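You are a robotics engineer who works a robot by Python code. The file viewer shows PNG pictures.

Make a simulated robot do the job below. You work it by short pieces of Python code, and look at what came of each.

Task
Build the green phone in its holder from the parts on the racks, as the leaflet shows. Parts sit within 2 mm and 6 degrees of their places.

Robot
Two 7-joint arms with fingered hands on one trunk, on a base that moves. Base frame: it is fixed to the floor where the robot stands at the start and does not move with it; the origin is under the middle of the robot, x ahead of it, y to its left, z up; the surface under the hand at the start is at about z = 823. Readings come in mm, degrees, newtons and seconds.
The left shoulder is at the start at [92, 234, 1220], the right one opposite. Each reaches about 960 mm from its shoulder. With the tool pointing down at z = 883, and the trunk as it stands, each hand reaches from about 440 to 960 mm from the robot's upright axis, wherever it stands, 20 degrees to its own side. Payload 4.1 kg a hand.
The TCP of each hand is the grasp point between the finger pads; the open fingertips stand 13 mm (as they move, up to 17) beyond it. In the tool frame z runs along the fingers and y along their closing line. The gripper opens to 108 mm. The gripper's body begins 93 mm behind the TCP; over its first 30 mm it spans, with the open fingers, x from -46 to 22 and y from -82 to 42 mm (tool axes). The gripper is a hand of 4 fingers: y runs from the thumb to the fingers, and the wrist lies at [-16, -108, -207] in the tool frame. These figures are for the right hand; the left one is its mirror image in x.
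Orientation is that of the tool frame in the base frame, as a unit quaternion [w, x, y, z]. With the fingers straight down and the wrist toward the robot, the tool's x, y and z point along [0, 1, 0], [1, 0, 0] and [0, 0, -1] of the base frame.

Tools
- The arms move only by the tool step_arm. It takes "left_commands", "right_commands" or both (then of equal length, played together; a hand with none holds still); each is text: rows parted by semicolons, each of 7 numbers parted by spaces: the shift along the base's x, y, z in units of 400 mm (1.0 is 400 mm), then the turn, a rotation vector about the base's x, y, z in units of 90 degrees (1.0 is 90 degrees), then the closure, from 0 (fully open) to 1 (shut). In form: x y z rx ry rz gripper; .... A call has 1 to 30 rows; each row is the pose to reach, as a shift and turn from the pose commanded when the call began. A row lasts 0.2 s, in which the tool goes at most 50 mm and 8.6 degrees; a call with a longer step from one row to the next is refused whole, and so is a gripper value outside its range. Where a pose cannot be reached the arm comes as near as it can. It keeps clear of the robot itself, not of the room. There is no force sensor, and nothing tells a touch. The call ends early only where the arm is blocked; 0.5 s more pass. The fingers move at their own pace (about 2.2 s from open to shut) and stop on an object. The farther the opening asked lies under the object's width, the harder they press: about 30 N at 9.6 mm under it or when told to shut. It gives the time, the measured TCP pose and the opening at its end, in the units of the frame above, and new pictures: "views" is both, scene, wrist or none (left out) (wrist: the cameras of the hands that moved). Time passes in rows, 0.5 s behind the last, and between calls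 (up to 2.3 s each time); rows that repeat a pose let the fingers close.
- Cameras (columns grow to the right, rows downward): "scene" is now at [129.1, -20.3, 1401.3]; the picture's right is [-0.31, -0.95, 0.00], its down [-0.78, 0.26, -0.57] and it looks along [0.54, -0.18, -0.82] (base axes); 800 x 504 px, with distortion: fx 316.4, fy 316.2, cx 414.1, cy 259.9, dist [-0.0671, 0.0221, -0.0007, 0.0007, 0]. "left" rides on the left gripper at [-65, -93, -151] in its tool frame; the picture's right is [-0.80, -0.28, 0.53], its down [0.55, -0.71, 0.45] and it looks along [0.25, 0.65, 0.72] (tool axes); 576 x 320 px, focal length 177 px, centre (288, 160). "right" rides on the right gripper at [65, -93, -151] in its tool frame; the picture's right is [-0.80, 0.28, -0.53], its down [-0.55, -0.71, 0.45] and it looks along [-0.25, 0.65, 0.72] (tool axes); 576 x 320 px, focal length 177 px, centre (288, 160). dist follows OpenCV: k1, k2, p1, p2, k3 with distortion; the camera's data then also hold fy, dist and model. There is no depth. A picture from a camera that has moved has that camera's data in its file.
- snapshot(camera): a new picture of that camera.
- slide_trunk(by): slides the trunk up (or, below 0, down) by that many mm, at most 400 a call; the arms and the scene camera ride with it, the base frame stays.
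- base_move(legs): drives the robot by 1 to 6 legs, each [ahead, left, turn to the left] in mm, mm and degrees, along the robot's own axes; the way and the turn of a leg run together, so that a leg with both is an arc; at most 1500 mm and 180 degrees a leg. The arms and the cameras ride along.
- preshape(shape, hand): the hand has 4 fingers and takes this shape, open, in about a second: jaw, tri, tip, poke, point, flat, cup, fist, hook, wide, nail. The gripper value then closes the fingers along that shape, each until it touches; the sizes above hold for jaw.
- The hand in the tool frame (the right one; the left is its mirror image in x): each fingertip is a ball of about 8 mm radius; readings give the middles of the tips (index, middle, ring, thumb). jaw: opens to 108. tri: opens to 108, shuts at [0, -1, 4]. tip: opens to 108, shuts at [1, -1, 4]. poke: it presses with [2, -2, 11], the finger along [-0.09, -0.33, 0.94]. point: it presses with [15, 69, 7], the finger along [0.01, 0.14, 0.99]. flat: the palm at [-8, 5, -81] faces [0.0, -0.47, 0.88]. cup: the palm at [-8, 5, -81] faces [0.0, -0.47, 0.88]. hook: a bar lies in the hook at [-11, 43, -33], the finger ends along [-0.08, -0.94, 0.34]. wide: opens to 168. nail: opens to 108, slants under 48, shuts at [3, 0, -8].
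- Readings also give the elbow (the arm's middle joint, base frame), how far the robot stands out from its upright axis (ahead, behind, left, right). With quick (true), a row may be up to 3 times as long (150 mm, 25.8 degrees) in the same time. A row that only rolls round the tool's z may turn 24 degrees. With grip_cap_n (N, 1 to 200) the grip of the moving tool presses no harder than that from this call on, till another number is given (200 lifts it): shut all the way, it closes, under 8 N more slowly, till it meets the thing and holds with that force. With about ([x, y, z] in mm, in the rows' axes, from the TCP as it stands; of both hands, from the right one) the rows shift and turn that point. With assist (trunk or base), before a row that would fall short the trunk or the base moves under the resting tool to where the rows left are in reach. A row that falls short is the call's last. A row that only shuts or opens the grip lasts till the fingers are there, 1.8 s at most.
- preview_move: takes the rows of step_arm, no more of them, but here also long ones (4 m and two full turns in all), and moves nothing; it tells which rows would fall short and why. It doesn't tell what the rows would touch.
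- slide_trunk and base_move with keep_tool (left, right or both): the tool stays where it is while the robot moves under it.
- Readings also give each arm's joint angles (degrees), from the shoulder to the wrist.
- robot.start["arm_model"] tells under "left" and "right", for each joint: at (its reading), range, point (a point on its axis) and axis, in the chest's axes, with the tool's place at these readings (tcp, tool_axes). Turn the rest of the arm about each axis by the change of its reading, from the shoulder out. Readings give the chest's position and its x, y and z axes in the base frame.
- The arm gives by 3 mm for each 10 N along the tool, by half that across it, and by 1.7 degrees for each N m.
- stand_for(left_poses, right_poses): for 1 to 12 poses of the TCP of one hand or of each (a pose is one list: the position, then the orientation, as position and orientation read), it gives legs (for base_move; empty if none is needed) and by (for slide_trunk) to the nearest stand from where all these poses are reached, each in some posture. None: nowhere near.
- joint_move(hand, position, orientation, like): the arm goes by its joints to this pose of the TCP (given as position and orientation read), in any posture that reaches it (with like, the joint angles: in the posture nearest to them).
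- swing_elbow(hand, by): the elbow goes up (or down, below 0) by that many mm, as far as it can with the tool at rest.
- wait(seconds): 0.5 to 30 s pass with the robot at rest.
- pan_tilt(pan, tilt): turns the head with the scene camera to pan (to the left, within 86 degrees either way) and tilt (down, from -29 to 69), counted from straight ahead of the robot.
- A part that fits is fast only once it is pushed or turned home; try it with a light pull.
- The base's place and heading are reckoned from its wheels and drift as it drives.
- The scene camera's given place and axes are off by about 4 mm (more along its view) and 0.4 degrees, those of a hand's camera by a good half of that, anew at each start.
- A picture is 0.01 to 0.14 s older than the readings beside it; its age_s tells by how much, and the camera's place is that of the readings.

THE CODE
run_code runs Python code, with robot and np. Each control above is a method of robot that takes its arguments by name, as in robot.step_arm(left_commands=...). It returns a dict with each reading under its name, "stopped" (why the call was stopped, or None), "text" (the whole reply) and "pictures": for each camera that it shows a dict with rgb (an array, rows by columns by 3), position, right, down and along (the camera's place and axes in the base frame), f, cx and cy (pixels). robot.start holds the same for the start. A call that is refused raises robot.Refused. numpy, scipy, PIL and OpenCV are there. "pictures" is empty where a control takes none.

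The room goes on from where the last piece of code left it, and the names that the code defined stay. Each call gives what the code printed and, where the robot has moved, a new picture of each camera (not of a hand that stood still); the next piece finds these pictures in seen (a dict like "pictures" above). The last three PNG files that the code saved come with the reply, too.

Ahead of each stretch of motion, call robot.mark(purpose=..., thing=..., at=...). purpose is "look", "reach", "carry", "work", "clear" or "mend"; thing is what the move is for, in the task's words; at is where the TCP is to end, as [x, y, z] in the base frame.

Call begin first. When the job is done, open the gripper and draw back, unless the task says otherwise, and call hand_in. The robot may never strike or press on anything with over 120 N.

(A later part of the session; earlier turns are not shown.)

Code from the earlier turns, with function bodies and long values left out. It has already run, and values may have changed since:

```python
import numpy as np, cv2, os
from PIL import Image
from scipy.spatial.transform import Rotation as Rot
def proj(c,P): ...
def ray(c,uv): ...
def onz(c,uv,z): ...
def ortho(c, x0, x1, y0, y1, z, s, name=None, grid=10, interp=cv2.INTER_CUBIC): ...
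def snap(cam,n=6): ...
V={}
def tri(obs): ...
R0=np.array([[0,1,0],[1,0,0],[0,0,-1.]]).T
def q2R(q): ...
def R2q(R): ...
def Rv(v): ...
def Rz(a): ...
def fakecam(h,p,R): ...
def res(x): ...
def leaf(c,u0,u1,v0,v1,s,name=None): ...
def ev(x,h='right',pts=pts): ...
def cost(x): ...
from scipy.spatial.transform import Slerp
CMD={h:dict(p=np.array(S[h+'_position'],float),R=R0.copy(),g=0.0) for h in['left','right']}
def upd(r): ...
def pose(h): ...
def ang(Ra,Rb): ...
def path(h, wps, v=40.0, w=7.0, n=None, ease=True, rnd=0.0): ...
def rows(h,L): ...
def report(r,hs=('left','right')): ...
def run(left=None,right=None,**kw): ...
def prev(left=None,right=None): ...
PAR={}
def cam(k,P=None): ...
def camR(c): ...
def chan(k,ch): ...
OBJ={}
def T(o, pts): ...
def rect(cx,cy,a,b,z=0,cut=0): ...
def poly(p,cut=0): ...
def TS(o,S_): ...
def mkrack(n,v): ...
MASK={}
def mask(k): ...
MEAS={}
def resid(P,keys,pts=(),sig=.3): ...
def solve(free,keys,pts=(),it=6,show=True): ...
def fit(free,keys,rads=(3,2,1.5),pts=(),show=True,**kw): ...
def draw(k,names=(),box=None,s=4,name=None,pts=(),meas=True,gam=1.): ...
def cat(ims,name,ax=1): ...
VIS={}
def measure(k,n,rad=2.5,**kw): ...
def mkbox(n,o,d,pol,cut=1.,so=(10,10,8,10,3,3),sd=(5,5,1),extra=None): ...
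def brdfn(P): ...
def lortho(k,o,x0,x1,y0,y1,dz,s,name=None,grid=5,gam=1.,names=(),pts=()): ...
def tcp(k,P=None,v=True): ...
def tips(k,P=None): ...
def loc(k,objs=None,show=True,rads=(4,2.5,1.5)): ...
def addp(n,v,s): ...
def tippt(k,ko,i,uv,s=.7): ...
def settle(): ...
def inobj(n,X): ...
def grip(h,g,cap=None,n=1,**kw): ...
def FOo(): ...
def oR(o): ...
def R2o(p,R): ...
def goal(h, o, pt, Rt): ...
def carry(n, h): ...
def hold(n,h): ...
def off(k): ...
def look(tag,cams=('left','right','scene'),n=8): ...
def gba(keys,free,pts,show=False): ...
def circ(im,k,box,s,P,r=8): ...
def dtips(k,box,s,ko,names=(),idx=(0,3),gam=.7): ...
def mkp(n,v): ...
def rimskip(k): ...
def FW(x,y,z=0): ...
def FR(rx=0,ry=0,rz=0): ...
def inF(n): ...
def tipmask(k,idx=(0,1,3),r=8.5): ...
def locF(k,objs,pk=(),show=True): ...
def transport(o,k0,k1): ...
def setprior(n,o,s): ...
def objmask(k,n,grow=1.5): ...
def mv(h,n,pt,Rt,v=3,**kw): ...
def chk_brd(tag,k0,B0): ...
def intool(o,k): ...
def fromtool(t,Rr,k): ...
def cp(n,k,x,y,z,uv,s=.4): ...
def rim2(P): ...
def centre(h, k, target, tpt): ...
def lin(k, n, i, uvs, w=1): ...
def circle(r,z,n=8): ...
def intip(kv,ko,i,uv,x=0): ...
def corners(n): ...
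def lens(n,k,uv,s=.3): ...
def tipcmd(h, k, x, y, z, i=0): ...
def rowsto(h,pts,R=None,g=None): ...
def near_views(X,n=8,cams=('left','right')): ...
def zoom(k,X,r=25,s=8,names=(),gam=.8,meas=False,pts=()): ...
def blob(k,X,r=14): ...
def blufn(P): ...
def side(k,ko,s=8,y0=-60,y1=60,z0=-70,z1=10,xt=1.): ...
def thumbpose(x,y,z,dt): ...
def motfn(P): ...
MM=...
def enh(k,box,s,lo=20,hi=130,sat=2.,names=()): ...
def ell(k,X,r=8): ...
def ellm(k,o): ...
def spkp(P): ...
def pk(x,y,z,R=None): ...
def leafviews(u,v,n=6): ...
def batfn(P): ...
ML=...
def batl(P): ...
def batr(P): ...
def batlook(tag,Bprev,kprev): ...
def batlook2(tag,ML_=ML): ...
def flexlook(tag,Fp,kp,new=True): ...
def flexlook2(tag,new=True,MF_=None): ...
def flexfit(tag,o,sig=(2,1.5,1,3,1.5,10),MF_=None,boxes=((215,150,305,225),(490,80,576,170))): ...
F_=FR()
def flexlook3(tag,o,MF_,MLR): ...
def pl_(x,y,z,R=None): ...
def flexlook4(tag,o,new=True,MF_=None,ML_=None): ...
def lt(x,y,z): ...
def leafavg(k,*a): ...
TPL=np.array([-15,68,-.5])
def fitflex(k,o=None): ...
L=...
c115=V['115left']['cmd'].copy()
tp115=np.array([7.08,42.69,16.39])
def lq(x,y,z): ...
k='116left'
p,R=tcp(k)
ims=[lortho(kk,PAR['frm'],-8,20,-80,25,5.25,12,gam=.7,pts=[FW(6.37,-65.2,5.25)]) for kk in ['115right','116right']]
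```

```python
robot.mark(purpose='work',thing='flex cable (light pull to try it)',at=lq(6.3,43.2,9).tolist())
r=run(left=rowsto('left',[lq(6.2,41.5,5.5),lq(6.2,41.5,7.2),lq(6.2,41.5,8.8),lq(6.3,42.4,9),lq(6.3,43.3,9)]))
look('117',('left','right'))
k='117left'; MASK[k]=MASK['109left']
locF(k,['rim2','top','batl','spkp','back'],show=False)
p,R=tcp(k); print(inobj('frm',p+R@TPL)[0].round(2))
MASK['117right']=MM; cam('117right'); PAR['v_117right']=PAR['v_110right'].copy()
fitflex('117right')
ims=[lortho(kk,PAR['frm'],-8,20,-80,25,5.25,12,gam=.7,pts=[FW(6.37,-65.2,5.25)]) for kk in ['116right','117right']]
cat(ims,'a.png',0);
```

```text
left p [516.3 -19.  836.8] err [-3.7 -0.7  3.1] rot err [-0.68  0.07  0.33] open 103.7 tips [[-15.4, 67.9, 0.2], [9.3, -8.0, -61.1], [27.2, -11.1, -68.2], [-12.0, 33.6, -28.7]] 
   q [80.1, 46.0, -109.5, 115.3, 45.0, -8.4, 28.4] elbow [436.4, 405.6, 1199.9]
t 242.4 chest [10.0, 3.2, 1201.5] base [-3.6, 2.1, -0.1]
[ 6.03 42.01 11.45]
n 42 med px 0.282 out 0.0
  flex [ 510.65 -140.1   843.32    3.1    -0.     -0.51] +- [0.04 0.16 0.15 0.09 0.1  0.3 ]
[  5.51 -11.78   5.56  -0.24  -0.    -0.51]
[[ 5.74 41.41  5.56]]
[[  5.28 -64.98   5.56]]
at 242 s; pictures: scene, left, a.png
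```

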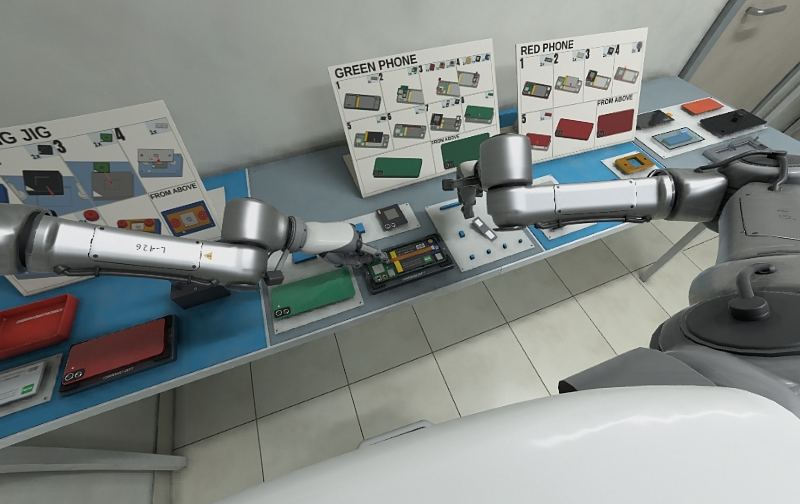

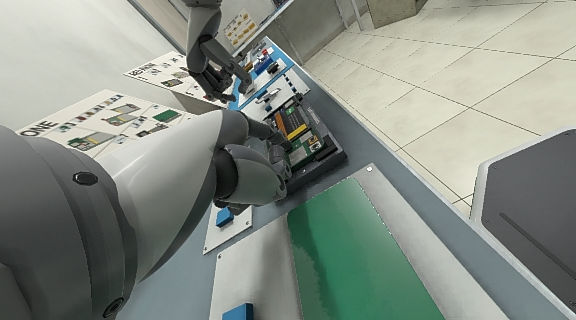

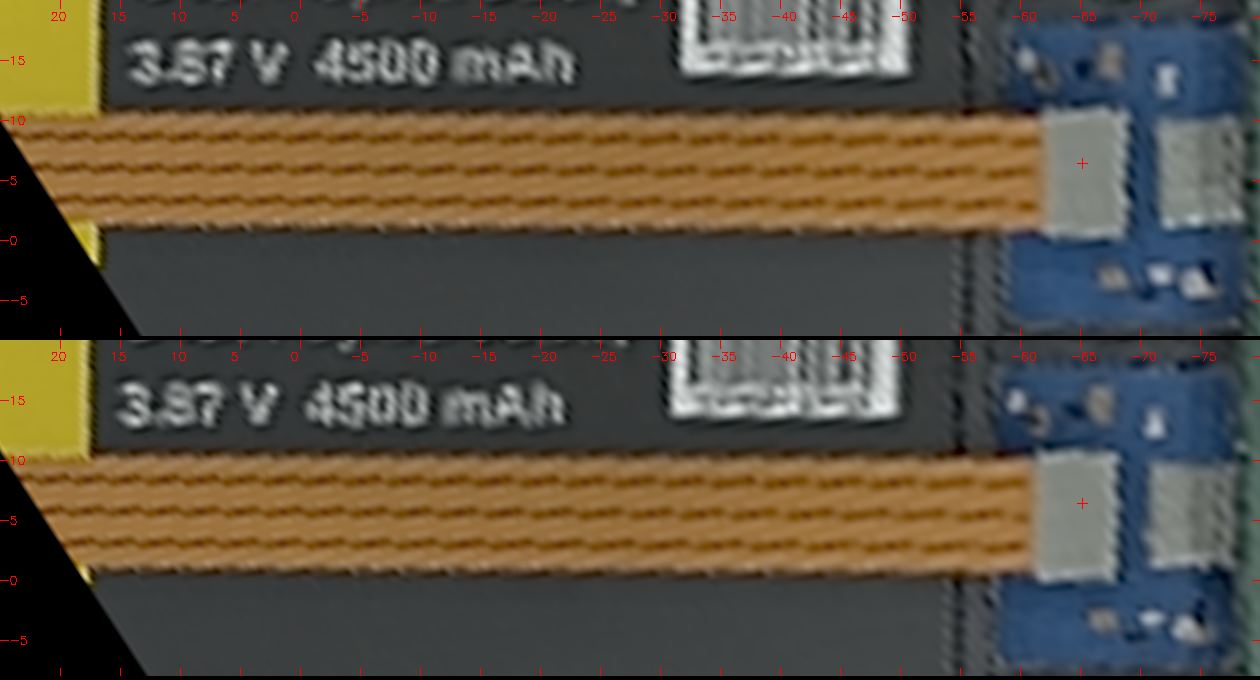

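```python
for n in ['rA','rB','rC','top','back','brk']: print(n,PAR[n].round(2),PAR[n+'d'].round(2), PAR.get(n+'x',np.zeros(1)).round(2))
print(OBJ['top'][1],VIS['top'])
print(near_views(PAR['top'][:3],12))
for kk in ['16left','17left','18left','19left','20left','21left','86left','87left','88left','89left']:
    try: print(kk,tips(kk)[[0,1,3]].round(1).tolist(),V[kk]['st']['left_opening'],V[kk]['st']['left_shape'],np.array(V[kk]['st']['left_fingertips'])[[0,1,3]].tolist())
    except Exception as e: print(kk,e)
print(inobj('rB',corners('top')).round(1), inobj('rC',corners('top')).round(1))
```

```text
rA [532.6   79.12 823.37   3.36] [206.23 180.7 ] [0.]
rB [ 633.75 -103.62  823.47    3.47] [ 85.95 175.26] [0.]
rC [ 555.42 -323.94  823.67    3.47] [208.23 190.16] [0.]
top [ 640.44 -133.8   833.86    6.64    0.1    -0.13] [68.88 57.2   1.44] [ 7.01 -2.06 30.37 28.3 ]
back [489.43  77.43 834.12   1.84  -0.26   0.12] [ 74.63 164.81   0.9 ] [0.]
brk [ 534.86 -330.89  833.59   21.69   -6.08  -12.87] [69.04 22.12  0.9 ] [ 20.56  -0.29  17.14  12.07 -18.06  -0.29  20.1   14.04]
[('L', -1), ('L', -1), ('L', -1), ('L', -1), ('L', -1), ('L', -1), ('L', -1), ('L', -1), ('L', 1), ('L', 1), ('L', 1), ('L', 1)] [1, 1, 1, 1, -1, -1, -1, -1, 0, 0, 0, 0]
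[(125, 248, '43right', [18.0, 18.0], 36), (130, 252, '44right', [23.0, 29.0], 37), (137, 257, '42right', [33.0, 39.0], 39), (148, 170, '16left', [387.0, 157.0], 60), (153, 174, '14left', [383.0, 151.0], 59), (153, 178, '15left', [391.0, 159.0], 61), (154, 175, '13left', [383.0, 152.0], 59), (155, 176, '12left', [383.0, 152.0], 59), (156, 180, '17left', [389.0, 163.0], 62), (157, 180, '18left', [389.0, 163.0], 62), (157, 208, '97right', [148.0, 95.0], 44), (158, 209, '98right', [149.0, 96.0], 44)]
16left [[669.2, -33.4, 843.1], [634.3, -30.3, 890.5], [611.7, -43.0, 842.6]] 41.6 nail [[0.2, 28.0, -7.6], [9.2, -4.5, -55.9], [0.6, -30.2, -8.7]]
17left [[661.8, -36.7, 855.2], [636.2, -30.5, 908.1], [616.4, -43.0, 855.4]] 33.3 nail [[-1.7, 20.2, -8.3], [8.8, -2.6, -61.8], [-0.1, -25.6, -9.7]]
18left [[647.9, -41.9, 854.1], [634.5, -30.5, 897.2], [634.7, -41.3, 854.5]] 0.0 nail [[-4.4, 5.6, -7.5], [9.1, -4.5, -50.9], [-1.6, -7.2, -8.3]]
19left [[630.7, -76.6, 850.2], [648.3, -75.8, 849.7], [635.0, -3.1, 849.8]] 56.8 tri [[-9.0, 35.3, 4.2], [8.6, 36.5, 4.7], [4.0, -37.2, 2.2]]
20left [[629.2, -69.9, 835.6], [647.5, -68.4, 835.7], [633.1, -11.6, 835.4]] 42.9 tri [[-9.5, 27.6, 3.9], [8.9, 28.2, 3.8], [1.3, -29.8, 2.2]]
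21left [[629.1, -69.6, 845.9], [648.4, -67.2, 845.2], [632.8, -11.5, 845.6]] 42.0 tri [[-9.2, 27.5, 3.9], [10.2, 27.4, 4.5], [1.3, -29.8, 2.2]]
86left [[636.2, 73.8, 848.2], [637.3, 92.3, 848.8], [550.9, 89.1, 849.3]] 70.0 tri [[-9.5, 42.8, 4.2], [9.1, 43.7, 3.6], [5.1, -42.6, 2.9]]
87left [[627.4, 73.2, 836.6], [626.9, 92.8, 836.6], [558.6, 86.9, 837.4]] 53.3 tri [[-10.1, 34.1, 4.4], [9.5, 33.5, 4.3], [3.0, -34.8, 3.4]]
88left [[539.5, -153.3, 858.2], [537.5, -133.8, 858.1], [469.8, -144.9, 858.7]] 53.0 tri [[-10.1, 34.1, 4.4], [9.5, 33.5, 4.3], [3.0, -34.8, 3.4]]
89left [[541.1, -148.2, 855.5], [539.4, -130.2, 855.1], [470.5, -142.3, 856.0]] 53.7 tri [[-8.6, 33.8, 4.0], [9.5, 33.5, 4.3], [2.7, -36.1, 3.0]]
[[-526.4   92.1 -829. ]
 [-526.3  149.3 -828.9]
 [-457.5   91.9 -828.8]
 [-457.4  149.1 -828.7]] [[-434.9  307.2 -829.2]
 [-434.8  364.4 -829.1]
 [-366.   307.1 -829. ]
 [-365.8  364.3 -828.9]]
at 242 s; pictures: none, as the robot has not moved
```

```python
Rk=oR(PAR['brk'])@Rz(-90)@R0
print(Rk.round(3), PAR['brk'], corners('brk').round(1))
pk0=np.array([535.7,-330.1,837.9])
ob=PAR['brk']
# grip 3 mm toward the far end, part centre at tool x=-2-3..., tips 1 mm above the top face
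def brk_tcp(ob,sx=2.5,dz=1.0):
    Rk=oR(ob)@Rz(-90)@R0
    return T(ob,np.array([[sx,0,dz]]))[0]-Rk@np.array([-1.5,0,3.6]),Rk
pg,Rk=brk_tcp(ob); print(pg)
hov=pg-Rk[:,2]*13+np.array([2.2,-0.3,0.3])
Ll=rowsto('left',[lq(6.3,43.1,10.6),lq(6.3,43,12.4),lq(6.3,43,16),lq(6.3,45,26),lq(6.3,50,40),lq(6.3,55,50),lq(6.3,57,54)])
gsave=CMD['right']['g']; CMD['right']['g']=0.
Lr=path('right',[(hov+[0,0,14],Rk,1-38/108),(hov,Rk,1-38/108,7)],v=25,rnd=.5)
CMD['right']['g']=gsave
print(len(Lr)); print(prev(left=Ll+[Ll[-1]]*(len(Lr)-len(Ll)),right=Lr))
```

```text
[[ 0.901  0.357  0.245]
 [ 0.371 -0.928 -0.015]
 [ 0.222  0.105 -0.969]] [ 534.85971621 -330.88641133  833.5870594    21.69303778   -6.07937215  -12.86851633] [[  -9.7 -225.1  -11.6]
 [ -16.4 -204.2  -13.9]
 [  53.9 -203.2    3.8]
 [  47.2 -182.2    1.5]]
[ 537.33693571 -329.33002302  838.93505332]
12
every row is in reach
left fingertips at the last pose, as now bent (base frame): [[506.0, -73.0, 892.0], [526.0, 14.0, 939.0], [542.0, 19.0, 945.0], [508.0, -34.0, 915.0]]
right fingertips at the last pose, as now bent (base frame): [[540.0, -343.0, 862.0], [511.0, -330.0, 899.0], [492.0, -332.0, 903.0], [528.0, -316.0, 859.0]]
{'stopped': None, 'text': 'every row is in reach\nleft fingertips at the last pose, as now bent (base frame): [[506.0, -73.0, 892.0], [526.0, 14.0, 939.0], [542.0, 19.0, 945.0], [508.0, -34.0, 915.0]]\nright fingertips at the last pose, as now bent (base frame): [[540.0, -343.0, 862.0], [511.0, -330.0, 899.0], [492.0, -332.0, 903.0], [528.0, -316.0, 859.0]]', 'every row is in reach': '', 'left fingertips at the last pose, as now bent (base frame)': [[506.0, -73.0, 892.0], [526.0, 14.0, 939.0], [542.0, 19.0, 945.0], [508.0, -34.0, 915.0]], 'right fingertips at the last pose, as now bent (base frame)': [[540.0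, -343.0, 862.0], [511.0, -330.0, 899.0], [492.0, -332.0, 903.0], [528.0, -316.0, 859.0]], 'pictures': {}}
at 242 s; pictures: scene
```

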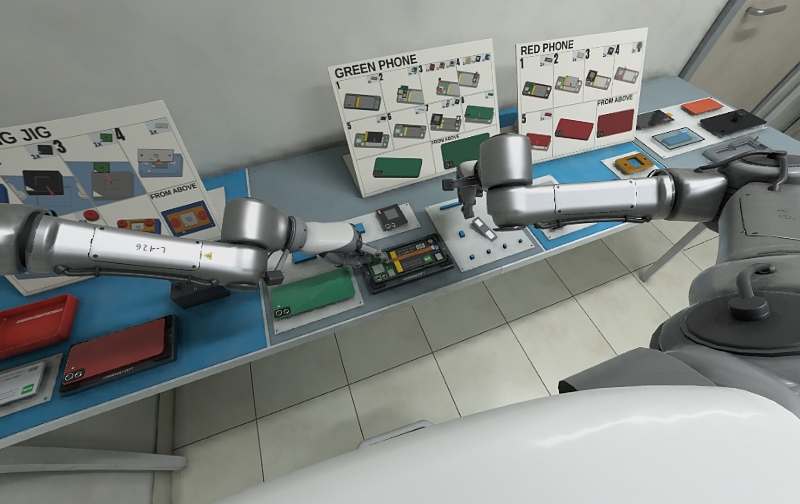

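```python
robot.mark(purpose='reach',thing='bracket',at=pg.tolist())
r=robot.preshape(shape='tri',hand='right'); upd(r); CMD['right']['g']=0.
r=run(left=Ll,right=Lr,grip_cap_n=10)
look('118')
draw('118right',['brk','rC'],s=2,name='a.png',meas=False);
```

```text
left p [515.8  -4.  881.9] err [-3.4  0.6  3.2] rot err [-0.1   0.18  0.09] open 103.4 tips [[-15.4, 67.9, 0.2], [9.3, -8.0, -61.1], [27.2, -11.1, -68.2], [-12.0, 33.6, -28.7]] 
   q [87.9, 49.8, -113.0, 120.0, 48.6, -6.9, 29.2] elbow [431.0, 415.0, 1251.1]
right p [ 534.4 -330.2  853.8] err [-1.9 -0.8  2. ] rot err [-0.03  0.11  0.02] open 57.8 tips [[8.7, 27.0, 4.2], [-9.6, 26.9, 4.6], [-26.8, -7.8, -58.3], [-5.0, -47.5, 2.5]] 
   q [32.1, 58.0, -60.8, 131.3, 16.7, -114.2, 139.2] elbow [256.0, -532.5, 1030.4]
t 246.2 chest [8.5, 2.4, 1201.0] base [-3.6, 2.1, -0.1]
at 247 s; pictures: scene, right, left, a.png
```

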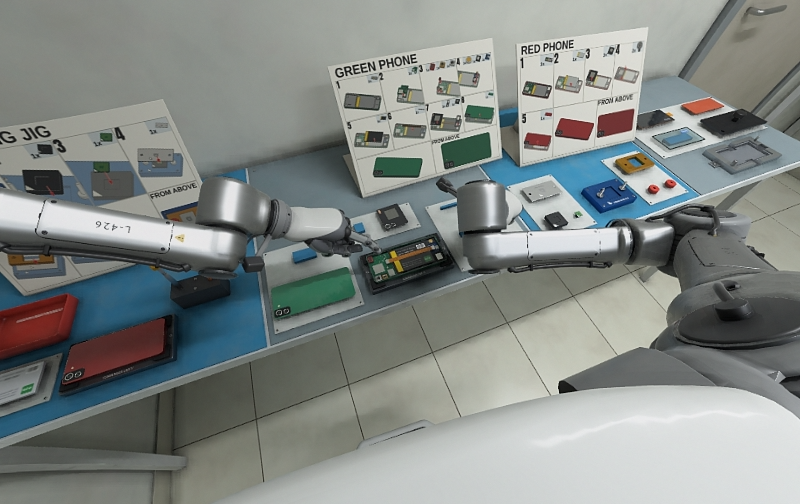

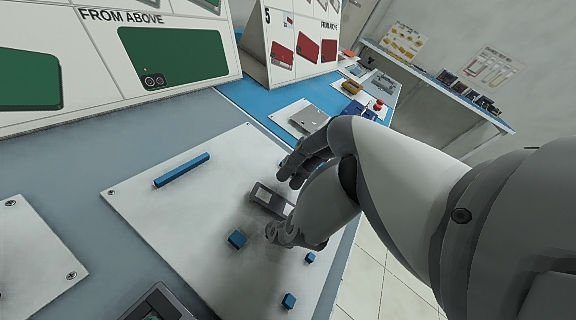

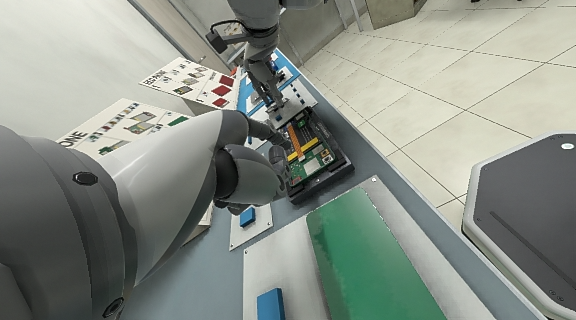

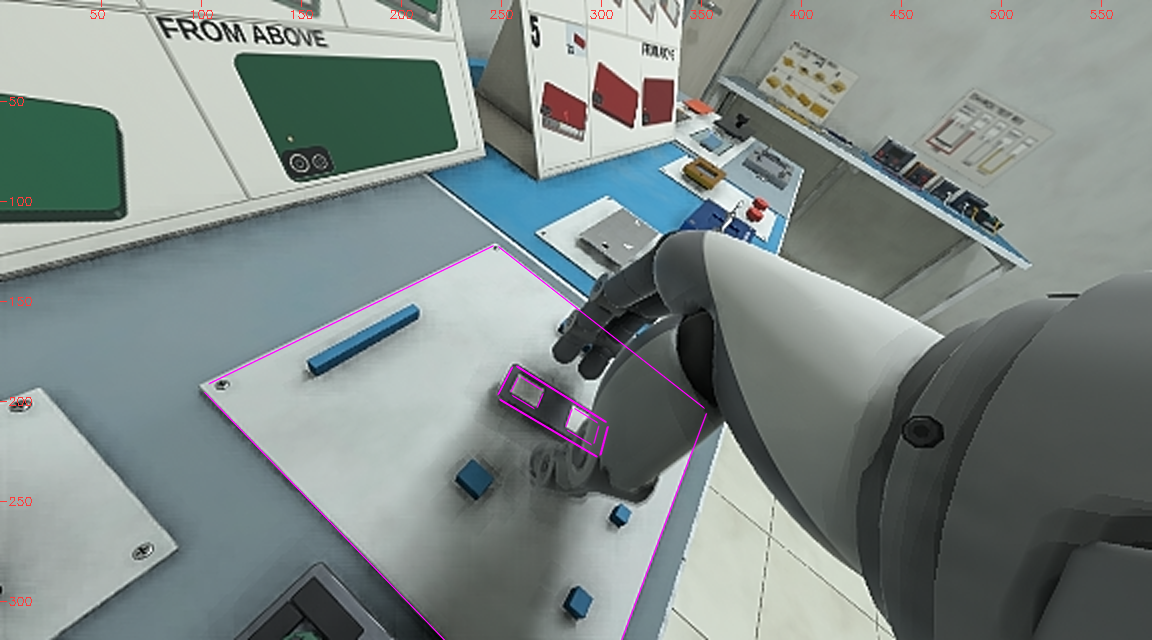

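```python
k='118right'
print(V[k]['st']['right_fingertips'],V[k]['st']['right_opening'],V[k]['st']['right_position'])
print(MM); print(ML)
draw(k,[],(220,100,400,280),5,name='a.png',meas=False,pts=list(tips(k)),gam=.7);
```

```text
[[8.7, 27.0, 4.2], [-9.6, 26.9, 4.6], [-26.8, -7.8, -58.3], [-5.0, -47.5, 2.5]] 57.8 [534.4, -330.2, 853.8]
[[(273.5, 205), (279, 202.5), (287, 204), (292, 197), (297, 180), (305, 140), (330, 112), (365, 114), (470, 165), (576, 140), (576, 320), (425, 320), (420, 280), (365, 212), (325, 240), (290, 250), (267, 245), (268, 220), (272, 212)], [(284, 184), (283, 176), (290, 165), (305, 140), (305, 175), (294, 187), (288, 187)]]
[[(0, 90), (150, 140), (215, 108), (250, 110), (275, 125), (290, 150), (299, 165), (297, 176), (280, 182), (283, 205), (292, 214), (305, 216), (316, 235), (315, 255), (285, 260), (245, 258), (215, 220), (150, 280), (130, 320), (0, 320)]]
at 247 s; pictures: a.png
```

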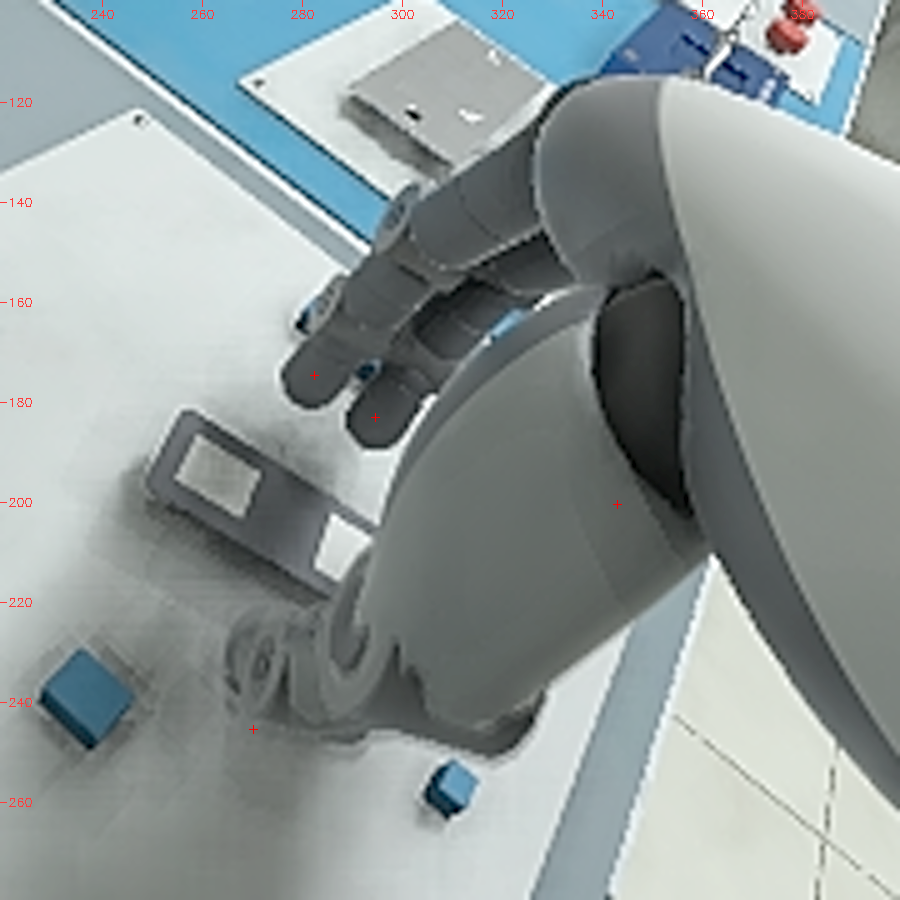

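```python
MRT=[[(273,178),(277,165),(277,158),(296,136),(330,112),(365,112),(470,163),(576,138),(576,320),(425,320),(420,280),(362,214),(328,250),(290,251),(266,245),(263,226),(272,219),(286,219),(293,205),(297,192),(288,190),(286,183),(278,184)]]
MASK[k]=MRT
loc(k,['rC','rB'])
print(PAR['v_'+k].round(2), off(k).round(2))
old=PAR['brk'].copy()
views=[kk for (kk,n) in MEAS if n=='brk']; print(views)
setprior('brk',old,[1,1,.7,1,1.5,1])
fit(['brk','v_'+k],[(k,'brk'),(k,'rC'),(k,'rB')],rads=(2.5,1.5))
print((PAR['brk']-old).round(2))
p,R=tcp(k); print(p.round(2),intool(PAR['brk'],k)[0].round(2)); print((R.T@oR(PAR['brk'])).round(3))
zoom(k,PAR['brk'][:3],r=40,s=10,names=['brk'],meas=True); Image.fromarray(zoom(k,PAR['brk'][:3],r=40,s=10,names=['brk'],meas=True)).save('a.png')
```

```text
n 89 med px 0.04 out 0.0
  v_118right [-0.16  1.12  0.7   0.04 -0.03 -0.03] +- [0.26 0.24 0.11 0.05 0.05 0.06]
[-0.16  1.12  0.7   0.04 -0.03 -0.03] [-1.37  0.11  0.5 ]
['0scene', '0right', '2right', '3right', '7left', '8right', '8left', '9right', '9left', '10right', '10left', '14right', '19left', '19right', '34right', '35right', '36right', '37right', '42right', '43right', '44right', '66right', '73right', '74right', '75right', '76right', '77right', '78right', '79right', '80right', '81right', '82right', '83right', '84right', '88left', '89left', '90left', '91left', '92left', '93left', '94left', '95left', '58right', '59right', '96right']
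n 107 med px 0.05 out 0.0
  brk [ 534.83 -330.5   833.93   21.29   -7.54  -12.91] +- [0.22 0.4  0.59 0.64 1.08 0.81]
  v_118right [-0.15  1.12  0.71  0.04 -0.02 -0.03] +- [0.26 0.24 0.11 0.05 0.05 0.06]
[-0.03  0.39  0.35 -0.41 -1.47 -0.04]
[ 534.98 -329.33  852.32] [-4.66 -0.85 17.81]
[[ 1.     0.006  0.001]
 [ 0.006 -1.    -0.03 ]
 [ 0.     0.03  -1.   ]]
at 247 s; pictures: a.png
```

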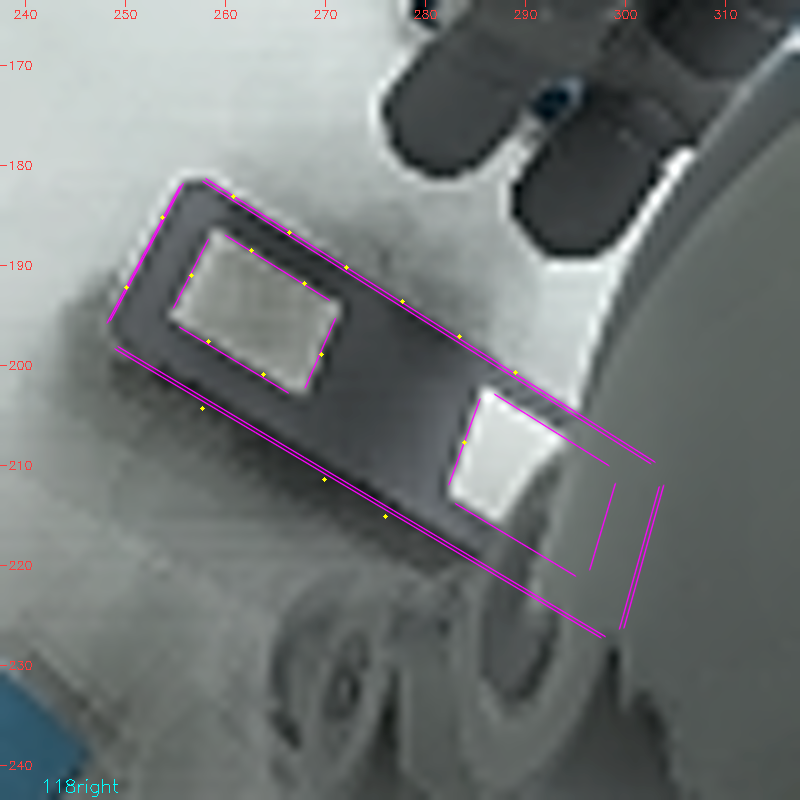

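```python
PAR['brk']=old.copy()
a=enh(k,(240,172,305,232),12,lo=10,hi=130,sat=2.5)
b=enh('110right',(270,232,310,290),12,lo=10,hi=200,sat=2.5)
cat([a,b],'a.png');
print(near_views(old[:3],10))
```

```text
[(127, 151, '43right', [225.0, 258.0], 75), (132, 159, '44right', [223.0, 259.0], 76), (136, 152, '59right', [223.0, 222.0], 73), (136, 153, '60right', [224.0, 223.0], 73), (138, 166, '42right', [222.0, 258.0], 76), (150, 172, '58right', [217.0, 228.0], 75), (155, 179, '74right', [298.0, 261.0], 55), (156, 180, '75right', [297.0, 262.0], 56), (158, 284, '10left', [529.0, 57.0], 41), (158, 284, '8left', [529.0, 57.0], 41)]
at 247 s; pictures: a.png
```

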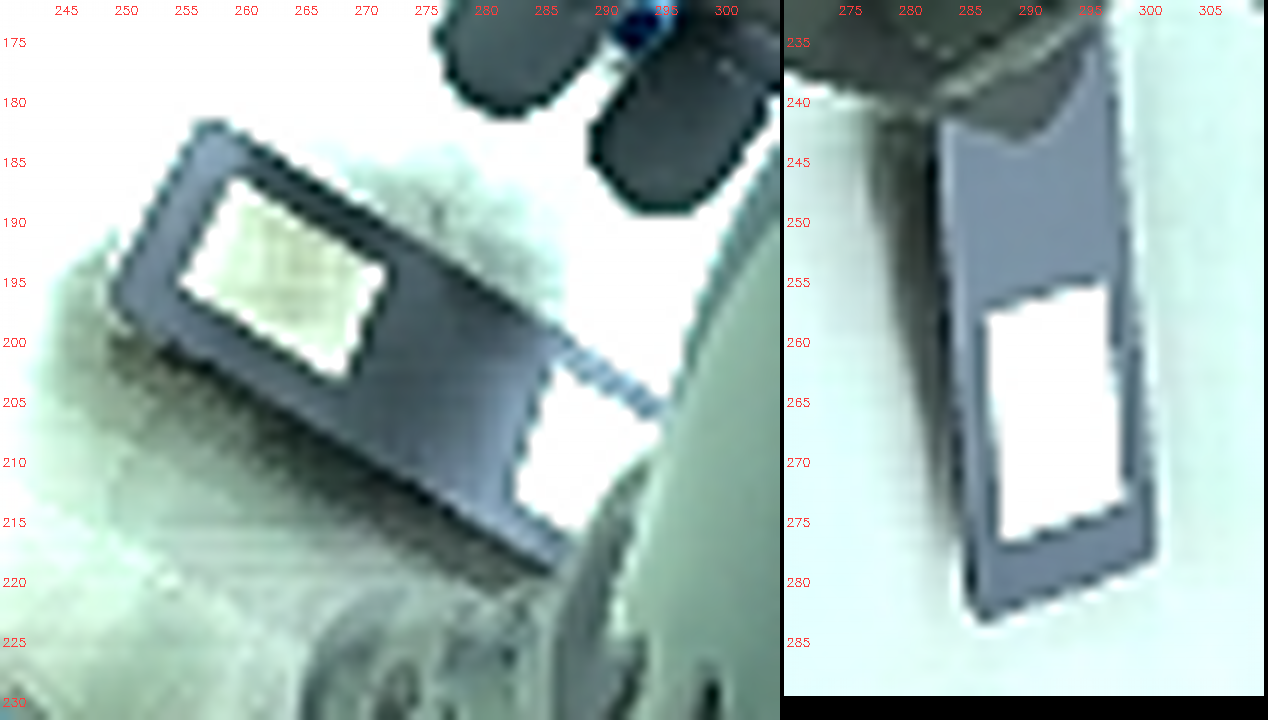

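```python
tg=T(PAR['brk'],np.array([[3.2,0,0.7]]))[0]
c1=centre('right',k,tg,[-1.5,0,3.6]); print(c1,CMD['right']['p'])
c0=CMD['right']['p'].copy(); g32=1-32/108
L=[(c0+(c1-c0)*f,Rk,g32) for f in (.35,.7,.92,1.)]
r=run(right=L,grip_cap_n=10)
look('119',('right',))
k='119right'; MASK[k]=[[(273,178),(277,165),(277,158),(296,136),(330,112),(365,112),(470,163),(576,138),(576,320),(425,320),(420,280),(362,214),(328,250),(290,251),(266,245),(263,226),(270,212),(286,212),(290,200),(288,193),(278,188)]]
loc(k,['rC','rB'])
print(inobj('brk',tips(k)).round(2), tips(k).round(1), intool(PAR['brk'],k)[0].round(2))
Image.fromarray(zoom(k,PAR['brk'][:3],r=40,s=10,names=['brk'],pts=list(tips(k)))).save('a.png')
```

```text
[ 539.41292185 -329.1869831   838.31580358] [ 536.34712827 -329.4296699   851.83604483]
right p [ 537.  -328.8  842.4] err [-2.4  0.4  4.1] rot err [ 0.34 -0.05  0.06] open 31.6 tips [[8.8, 23.6, 4.0], [-8.8, 24.3, 4.8], [-26.8, -7.8, -58.3], [-0.6, -22.5, 3.2]] 
   q [31.5, 57.4, -61.3, 129.6, 15.7, -112.6, 139.1] elbow [257.1, -529.5, 1027.2]
t 248.0 chest [7.7, 3.2, 1201.7] base [-3.6, 2.1, -0.1]
n 92 med px 0.044 out 0.01
  v_119right [ 0.91  0.19 -0.1  -0.03 -0.09  0.02] +- [0.27 0.22 0.1  0.05 0.06 0.07]
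[[ 13.73 -23.41   2.71]
 [ -3.87 -24.14   1.86]
 [-22.06   7.54  65.12]
 [  4.24  22.67   3.77]] [[ 554.9 -347.5  841.7]
 [ 539.5 -354.7  837.1]
 [ 496.3 -331.1  891. ]
 [ 529.7 -308.2  835.8]] [-4.89  0.18  6.82]
at 248 s; pictures: scene, right, a.png
```

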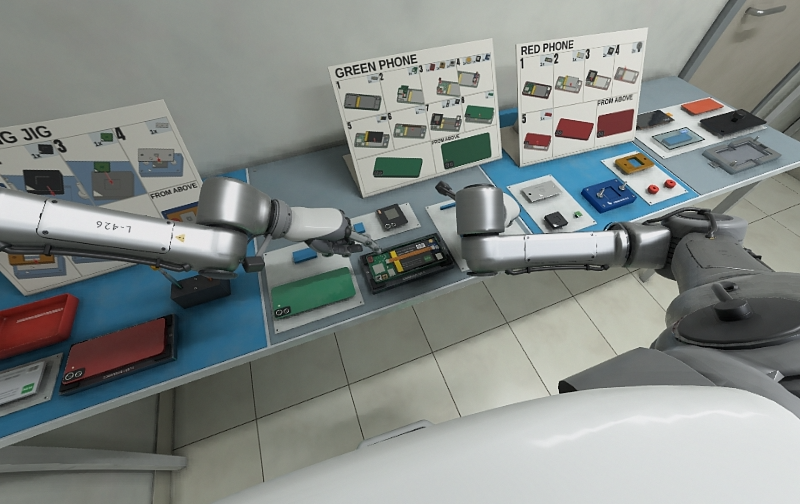

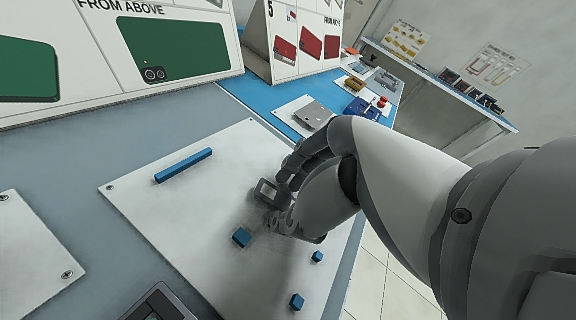

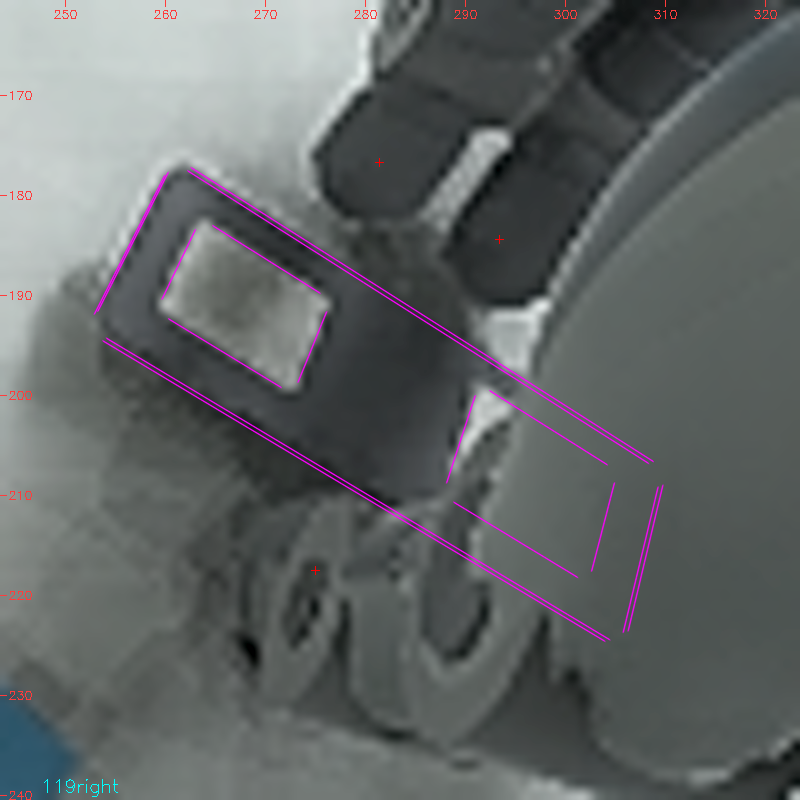

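```python
th=tips(k)[3]; p,R=tcp(k)
ax=oR(PAR['brk'])[:,0]
for sgn in (1,-1):
    dR=Rv(sgn*2.0*ax); f=dR@(tips(k)[0]-th)+th
    if f[2]<tips(k)[0][2]: break
Rk2=dR@Rk
d=np.array([np.cos(np.radians(21.7)),np.sin(np.radians(21.7)),0])
c2=CMD['right']['p']+(dR@(p-th)+th-p)+4.3*d+[0,0,1.6]
c0=CMD['right']['p'].copy()
L=[(c0+[0,0,1.6]+.4*(c2-c0-[0,0,1.6]),Rk2,g32),(c2,Rk2,g32),(c2,Rk2,g32)]
r=run(right=L)
r=grip('right',1.,cap=10)
look('120',('right',))
k='120right'; MASK[k]=[[(273,178),(277,165),(277,158),(296,136),(330,112),(365,112),(470,163),(576,138),(576,320),(425,320),(420,280),(362,214),(328,250),(290,251),(266,245),(263,226),(270,207),(286,207),(290,200),(286,196),(278,192)]]
loc(k,['rC','rB'])
print(inobj('brk',tips(k)).round(2), tips(k).round(1), intool(PAR['brk'],k)[0].round(2))
Image.fromarray(zoom(k,PAR['brk'][:3],r=40,s=10,names=['brk'],pts=list(tips(k)))).save('a.png')
```

```text
right p [ 541.4 -328.8  841.6] err [-2.2 -1.1  2.4] rot err [-0.01 -0.04  0.02] open 31.8 tips [[8.8, 23.6, 4.0], [-8.8, 24.3, 4.8], [-26.8, -7.8, -58.3], [-1.5, -23.9, 2.8]] 
   q [31.4, 57.6, -60.0, 129.3, 17.4, -111.1, 138.6] elbow [258.2, -530.3, 1026.9]
t 248.8 chest [8.2, 2.9, 1201.5] base [-3.6, 2.1, -0.1]
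right p [ 540.9 -328.   841.5] err [-2.7 -0.3  2.3] rot err [ 0.03 -0.15 -0.09] open 17.7 tips [[10.5, 16.0, 3.6], [-10.0, 17.1, 4.1], [-27.3, -8.7, -64.7], [-1.2, -17.3, 2.9]] 
   q [31.4, 57.5, -60.1, 129.1, 17.2, -111.0, 138.6] elbow [259.4, -532.1, 1024.1]
t 250.3 chest [8.2, 3.0, 1201.5] base [-3.6, 2.1, -0.1]
n 94 med px 0.043 out 0.0
  v_120right [ 1.08 -0.35 -0.41 -0.05  0.06  0.1 ] +- [0.23 0.22 0.09 0.05 0.05 0.06]
[[ 20.2  -15.64   0.19]
 [ -0.29 -16.74  -0.43]
 [-17.87   6.54  69.19]
 [  8.47  17.6    2.05]] [[ 558.6 -337.9  839.9]
 [ 540.7 -346.5  834.9]
 [ 499.4 -330.4  896. ]
 [ 535.7 -311.4  835.6]] [-9.69  0.36  4.28]
at 250 s; pictures: scene, right, a.png
```

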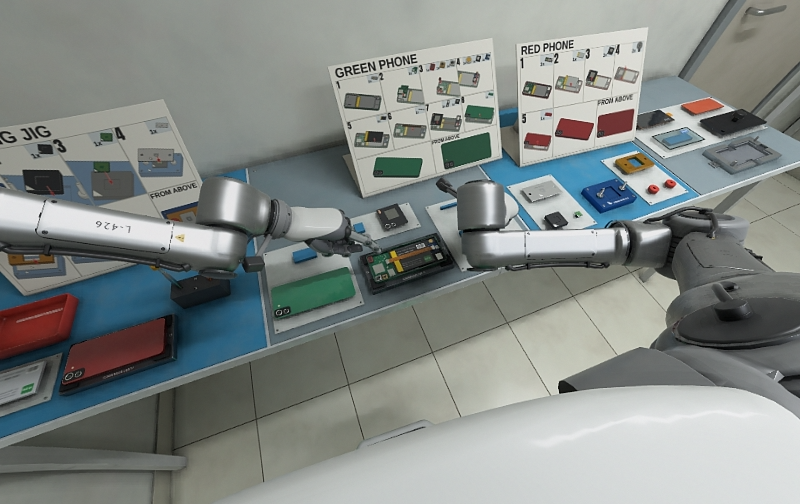

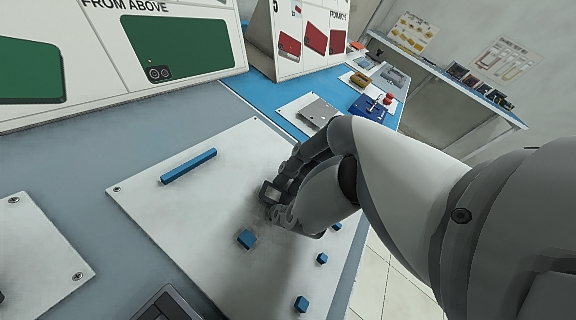

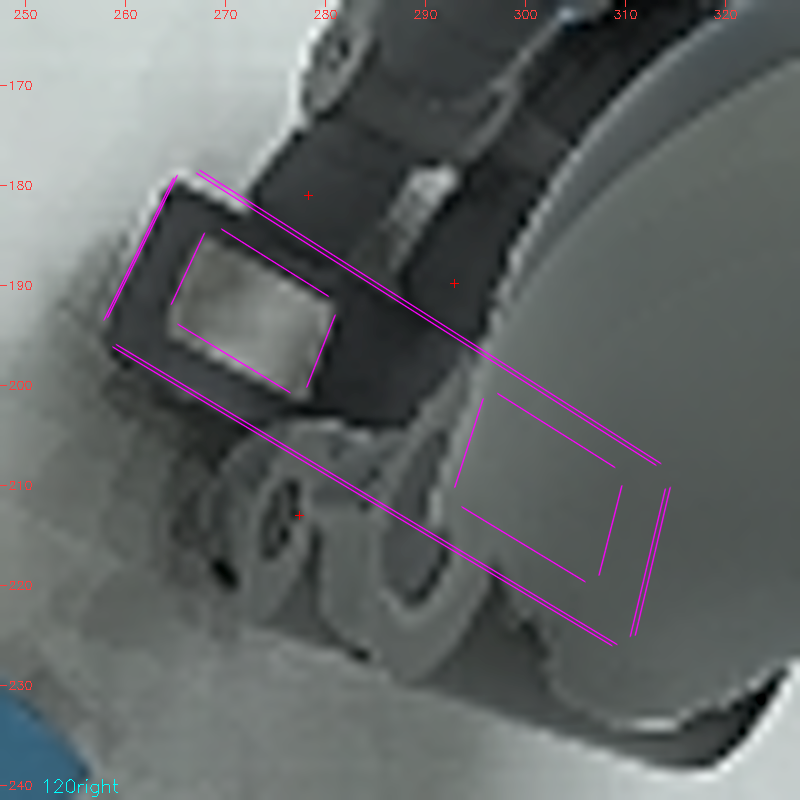

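```python
setprior('brk',PAR['brk'],[1.5,1.5,.7,3,2,2])
fit(['brk'],[(k,'brk')],rads=(2.5,1.5))
BRK1=PAR['brk'].copy()
robot.mark(purpose='carry',thing='bracket',at=FW(-9,-68.2,17).tolist())
c0=CMD['right']['p'].copy()
r=run(right=rowsto('right',[c0+[0,0,3],c0+[0,0,8],c0+[0,1,15],c0+[0,2,21]]))
look('121',('right',))
k='121right'; MASK[k]=MASK['120right']
loc(k,['rC','rB'])
o=transport(BRK1,'120right',k); setprior('brk',o,[1.5,1.5,.7,3,2,2])
fit(['brk'],[(k,'brk')],rads=(2.5,1.5)); print((PAR['brk']-o).round(2))
print(inobj('brk',tips(k)).round(2), intool(PAR['brk'],k)[0].round(2))
Image.fromarray(zoom(k,PAR['brk'][:3],r=40,s=10,names=['brk'],pts=list(tips(k)),meas=True)).save('a.png')
```

```text
n 7 med px 0.062 out 0.0
  brk [ 534.77 -330.89  833.5    24.33   -5.27  -11.82] +- [0.37 0.7  0.67 1.62 1.7  1.8 ]
right p [ 540.8 -325.2  859.8] err [-2.8  0.5 -0.4] rot err [-0.09 -0.17 -0.1 ] open 16.2 tips [[10.5, 16.0, 3.6], [-9.1, 16.6, 4.3], [-27.1, -4.6, -71.6], [-1.2, -17.3, 2.9]] 
   q [33.0, 58.2, -59.1, 131.2, 19.4, -113.4, 138.6] elbow [261.3, -532.9, 1031.1]
t 251.6 chest [10.0, 2.7, 1199.9] base [-3.6, 2.1, -0.1]
n 89 med px 0.025 out 0.0
  v_121right [-0.34  0.6   0.77  0.03 -0.04  0.01] +- [0.24 0.26 0.12 0.06 0.05 0.06]
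n 10 med px 0.052 out 0.0
  brk [ 534.65 -328.94  852.44   23.93   -4.6   -12.18] +- [0.33 0.69 0.65 1.53 1.54 1.72]
[-0.24  0.3  -0.14 -0.39  0.78 -0.37]
[[ 19.85 -16.75   1.09]
 [  0.25 -16.67   0.14]
 [-17.97   5.15  75.81]
 [  9.3   16.94   1.65]] [-9.93 -0.05  4.43]
at 252 s; pictures: scene, right, a.png
```

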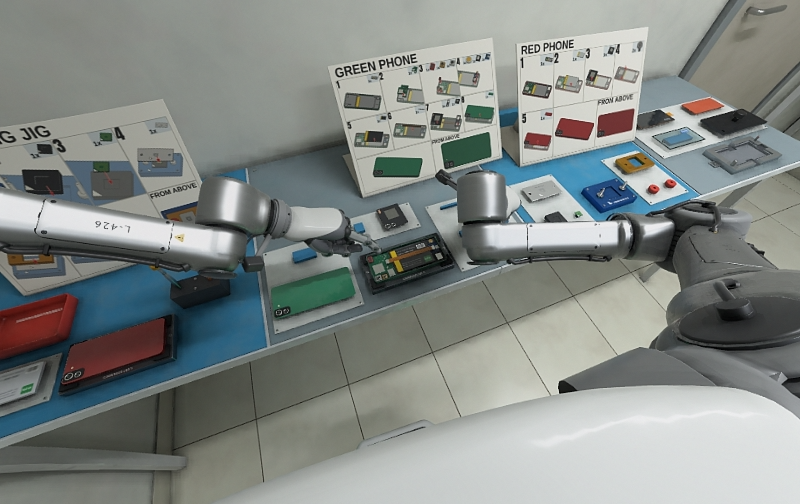

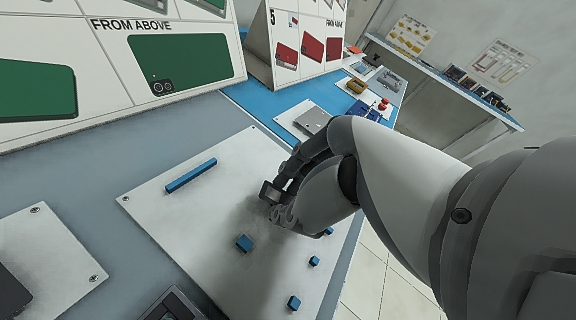

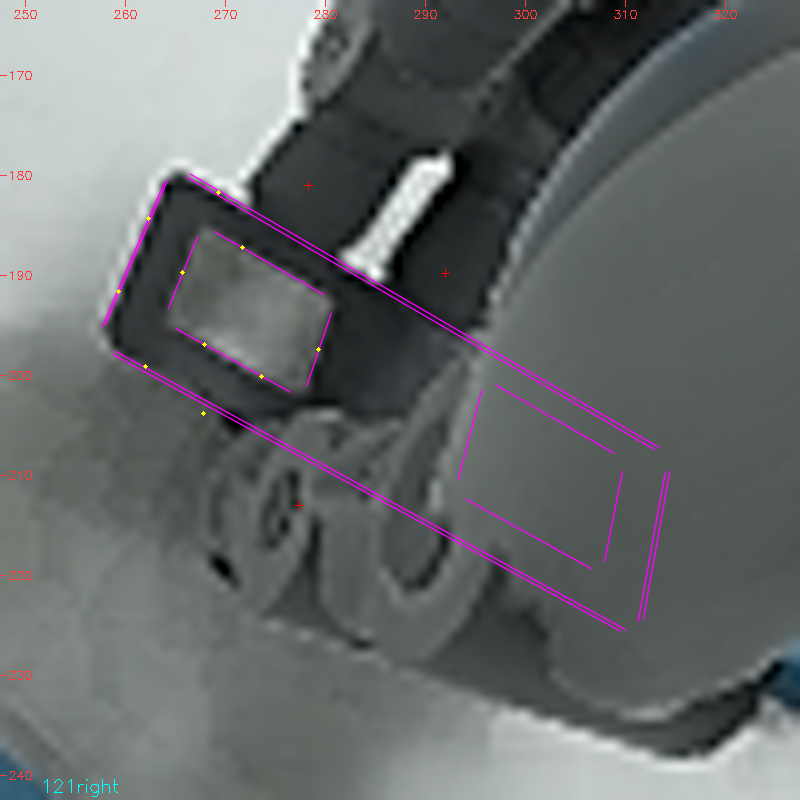

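```python
o=PAR['brk'].copy(); BRK2=o.copy()
Rt=FR()@Rz(180)
pc,Rc=goal('right',o,FW(0,-68.2,22),Rt)
pc=pc+np.array([0,0.5,0.])
print(pc,Rc.round(3))
c0=CMD['right']['p'].copy(); R0c=CMD['right']['R'].copy()
sl=Slerp([0,1],Rot.from_matrix([R0c,Rc]))
wps=[(c0+(pc-c0)*.2+[0,0,12],sl(.25).as_matrix(),None),(c0+(pc-c0)*.9+[0,0,10],sl(.85).as_matrix(),None),(pc,Rc,None)]
L=path('right',wps,v=30,w=8,rnd=1.)
print(len(L)); print(prev(right=L)['text'])
print(max(ang(L[i][1],L[i+1][1]) for i in range(len(L)-1)))
```

```text
[ 499.6524808  -196.7461185   865.48874625] [[-1.    -0.023 -0.009]
 [-0.023  1.    -0.001]
 [ 0.009 -0.001 -1.   ]]
22
every row is in reach
right fingertips at the last pose, as now bent (base frame): [[487.0, -182.0, 862.0], [506.0, -180.0, 862.0], [525.0, -201.0, 936.0], [498.0, -215.0, 863.0]]
every row is in reach
right fingertips at the last pose, as now bent (base frame): [[487.0, -182.0, 862.0], [506.0, -180.0, 862.0], [525.0, -201.0, 936.0], [498.0, -215.0, 863.0]]
7.726340171385187
at 252 s; pictures: scene
```

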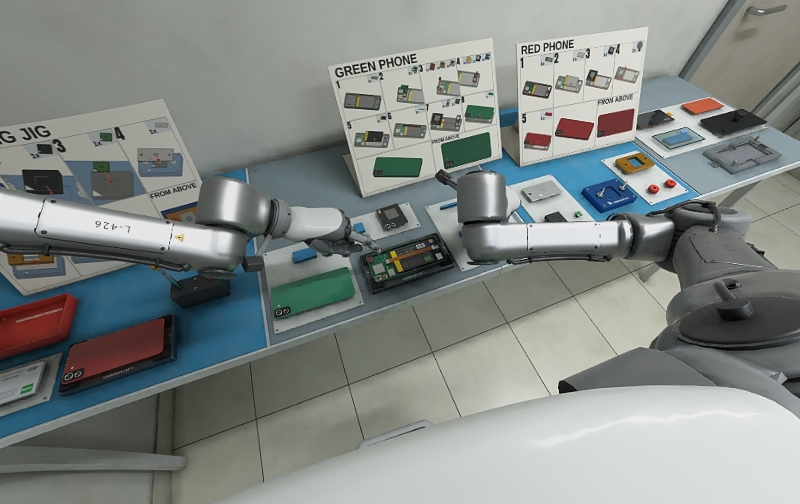

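```python
r=run(right=L)
look('122')
k='122right'; MASK[k]=MASK['120right']
PAR['brk']=transport(BRK2,'121right',k)
draw(k,['brk','rim2'],s=2,name='a.png',meas=False);
MASK['122left']=MASK['109left']
draw('122left',['brk','rim2'],(230,60,380,200),6,name='b.png',meas=False,gam=.8);
```

```text
right p [ 497.9 -196.8  866.1] err [-1.8 -0.1  0.6] rot err [ 0.18 -0.18 -0.05] open 0.0 tips [[9.4, 5.2, 5.1], [-9.7, 1.9, 2.4], [-26.7, -5.0, -69.6], [2.2, -3.9, 2.9]] 
   q [85.1, 72.1, -106.0, 124.5, 111.9, -27.0, -44.6] elbow [335.4, -524.6, 1277.0]
t 256.5 chest [10.3, 2.2, 1197.8] base [-3.6, 2.1, -0.1]
at 256 s; pictures: scene, right, a.png, b.png
```

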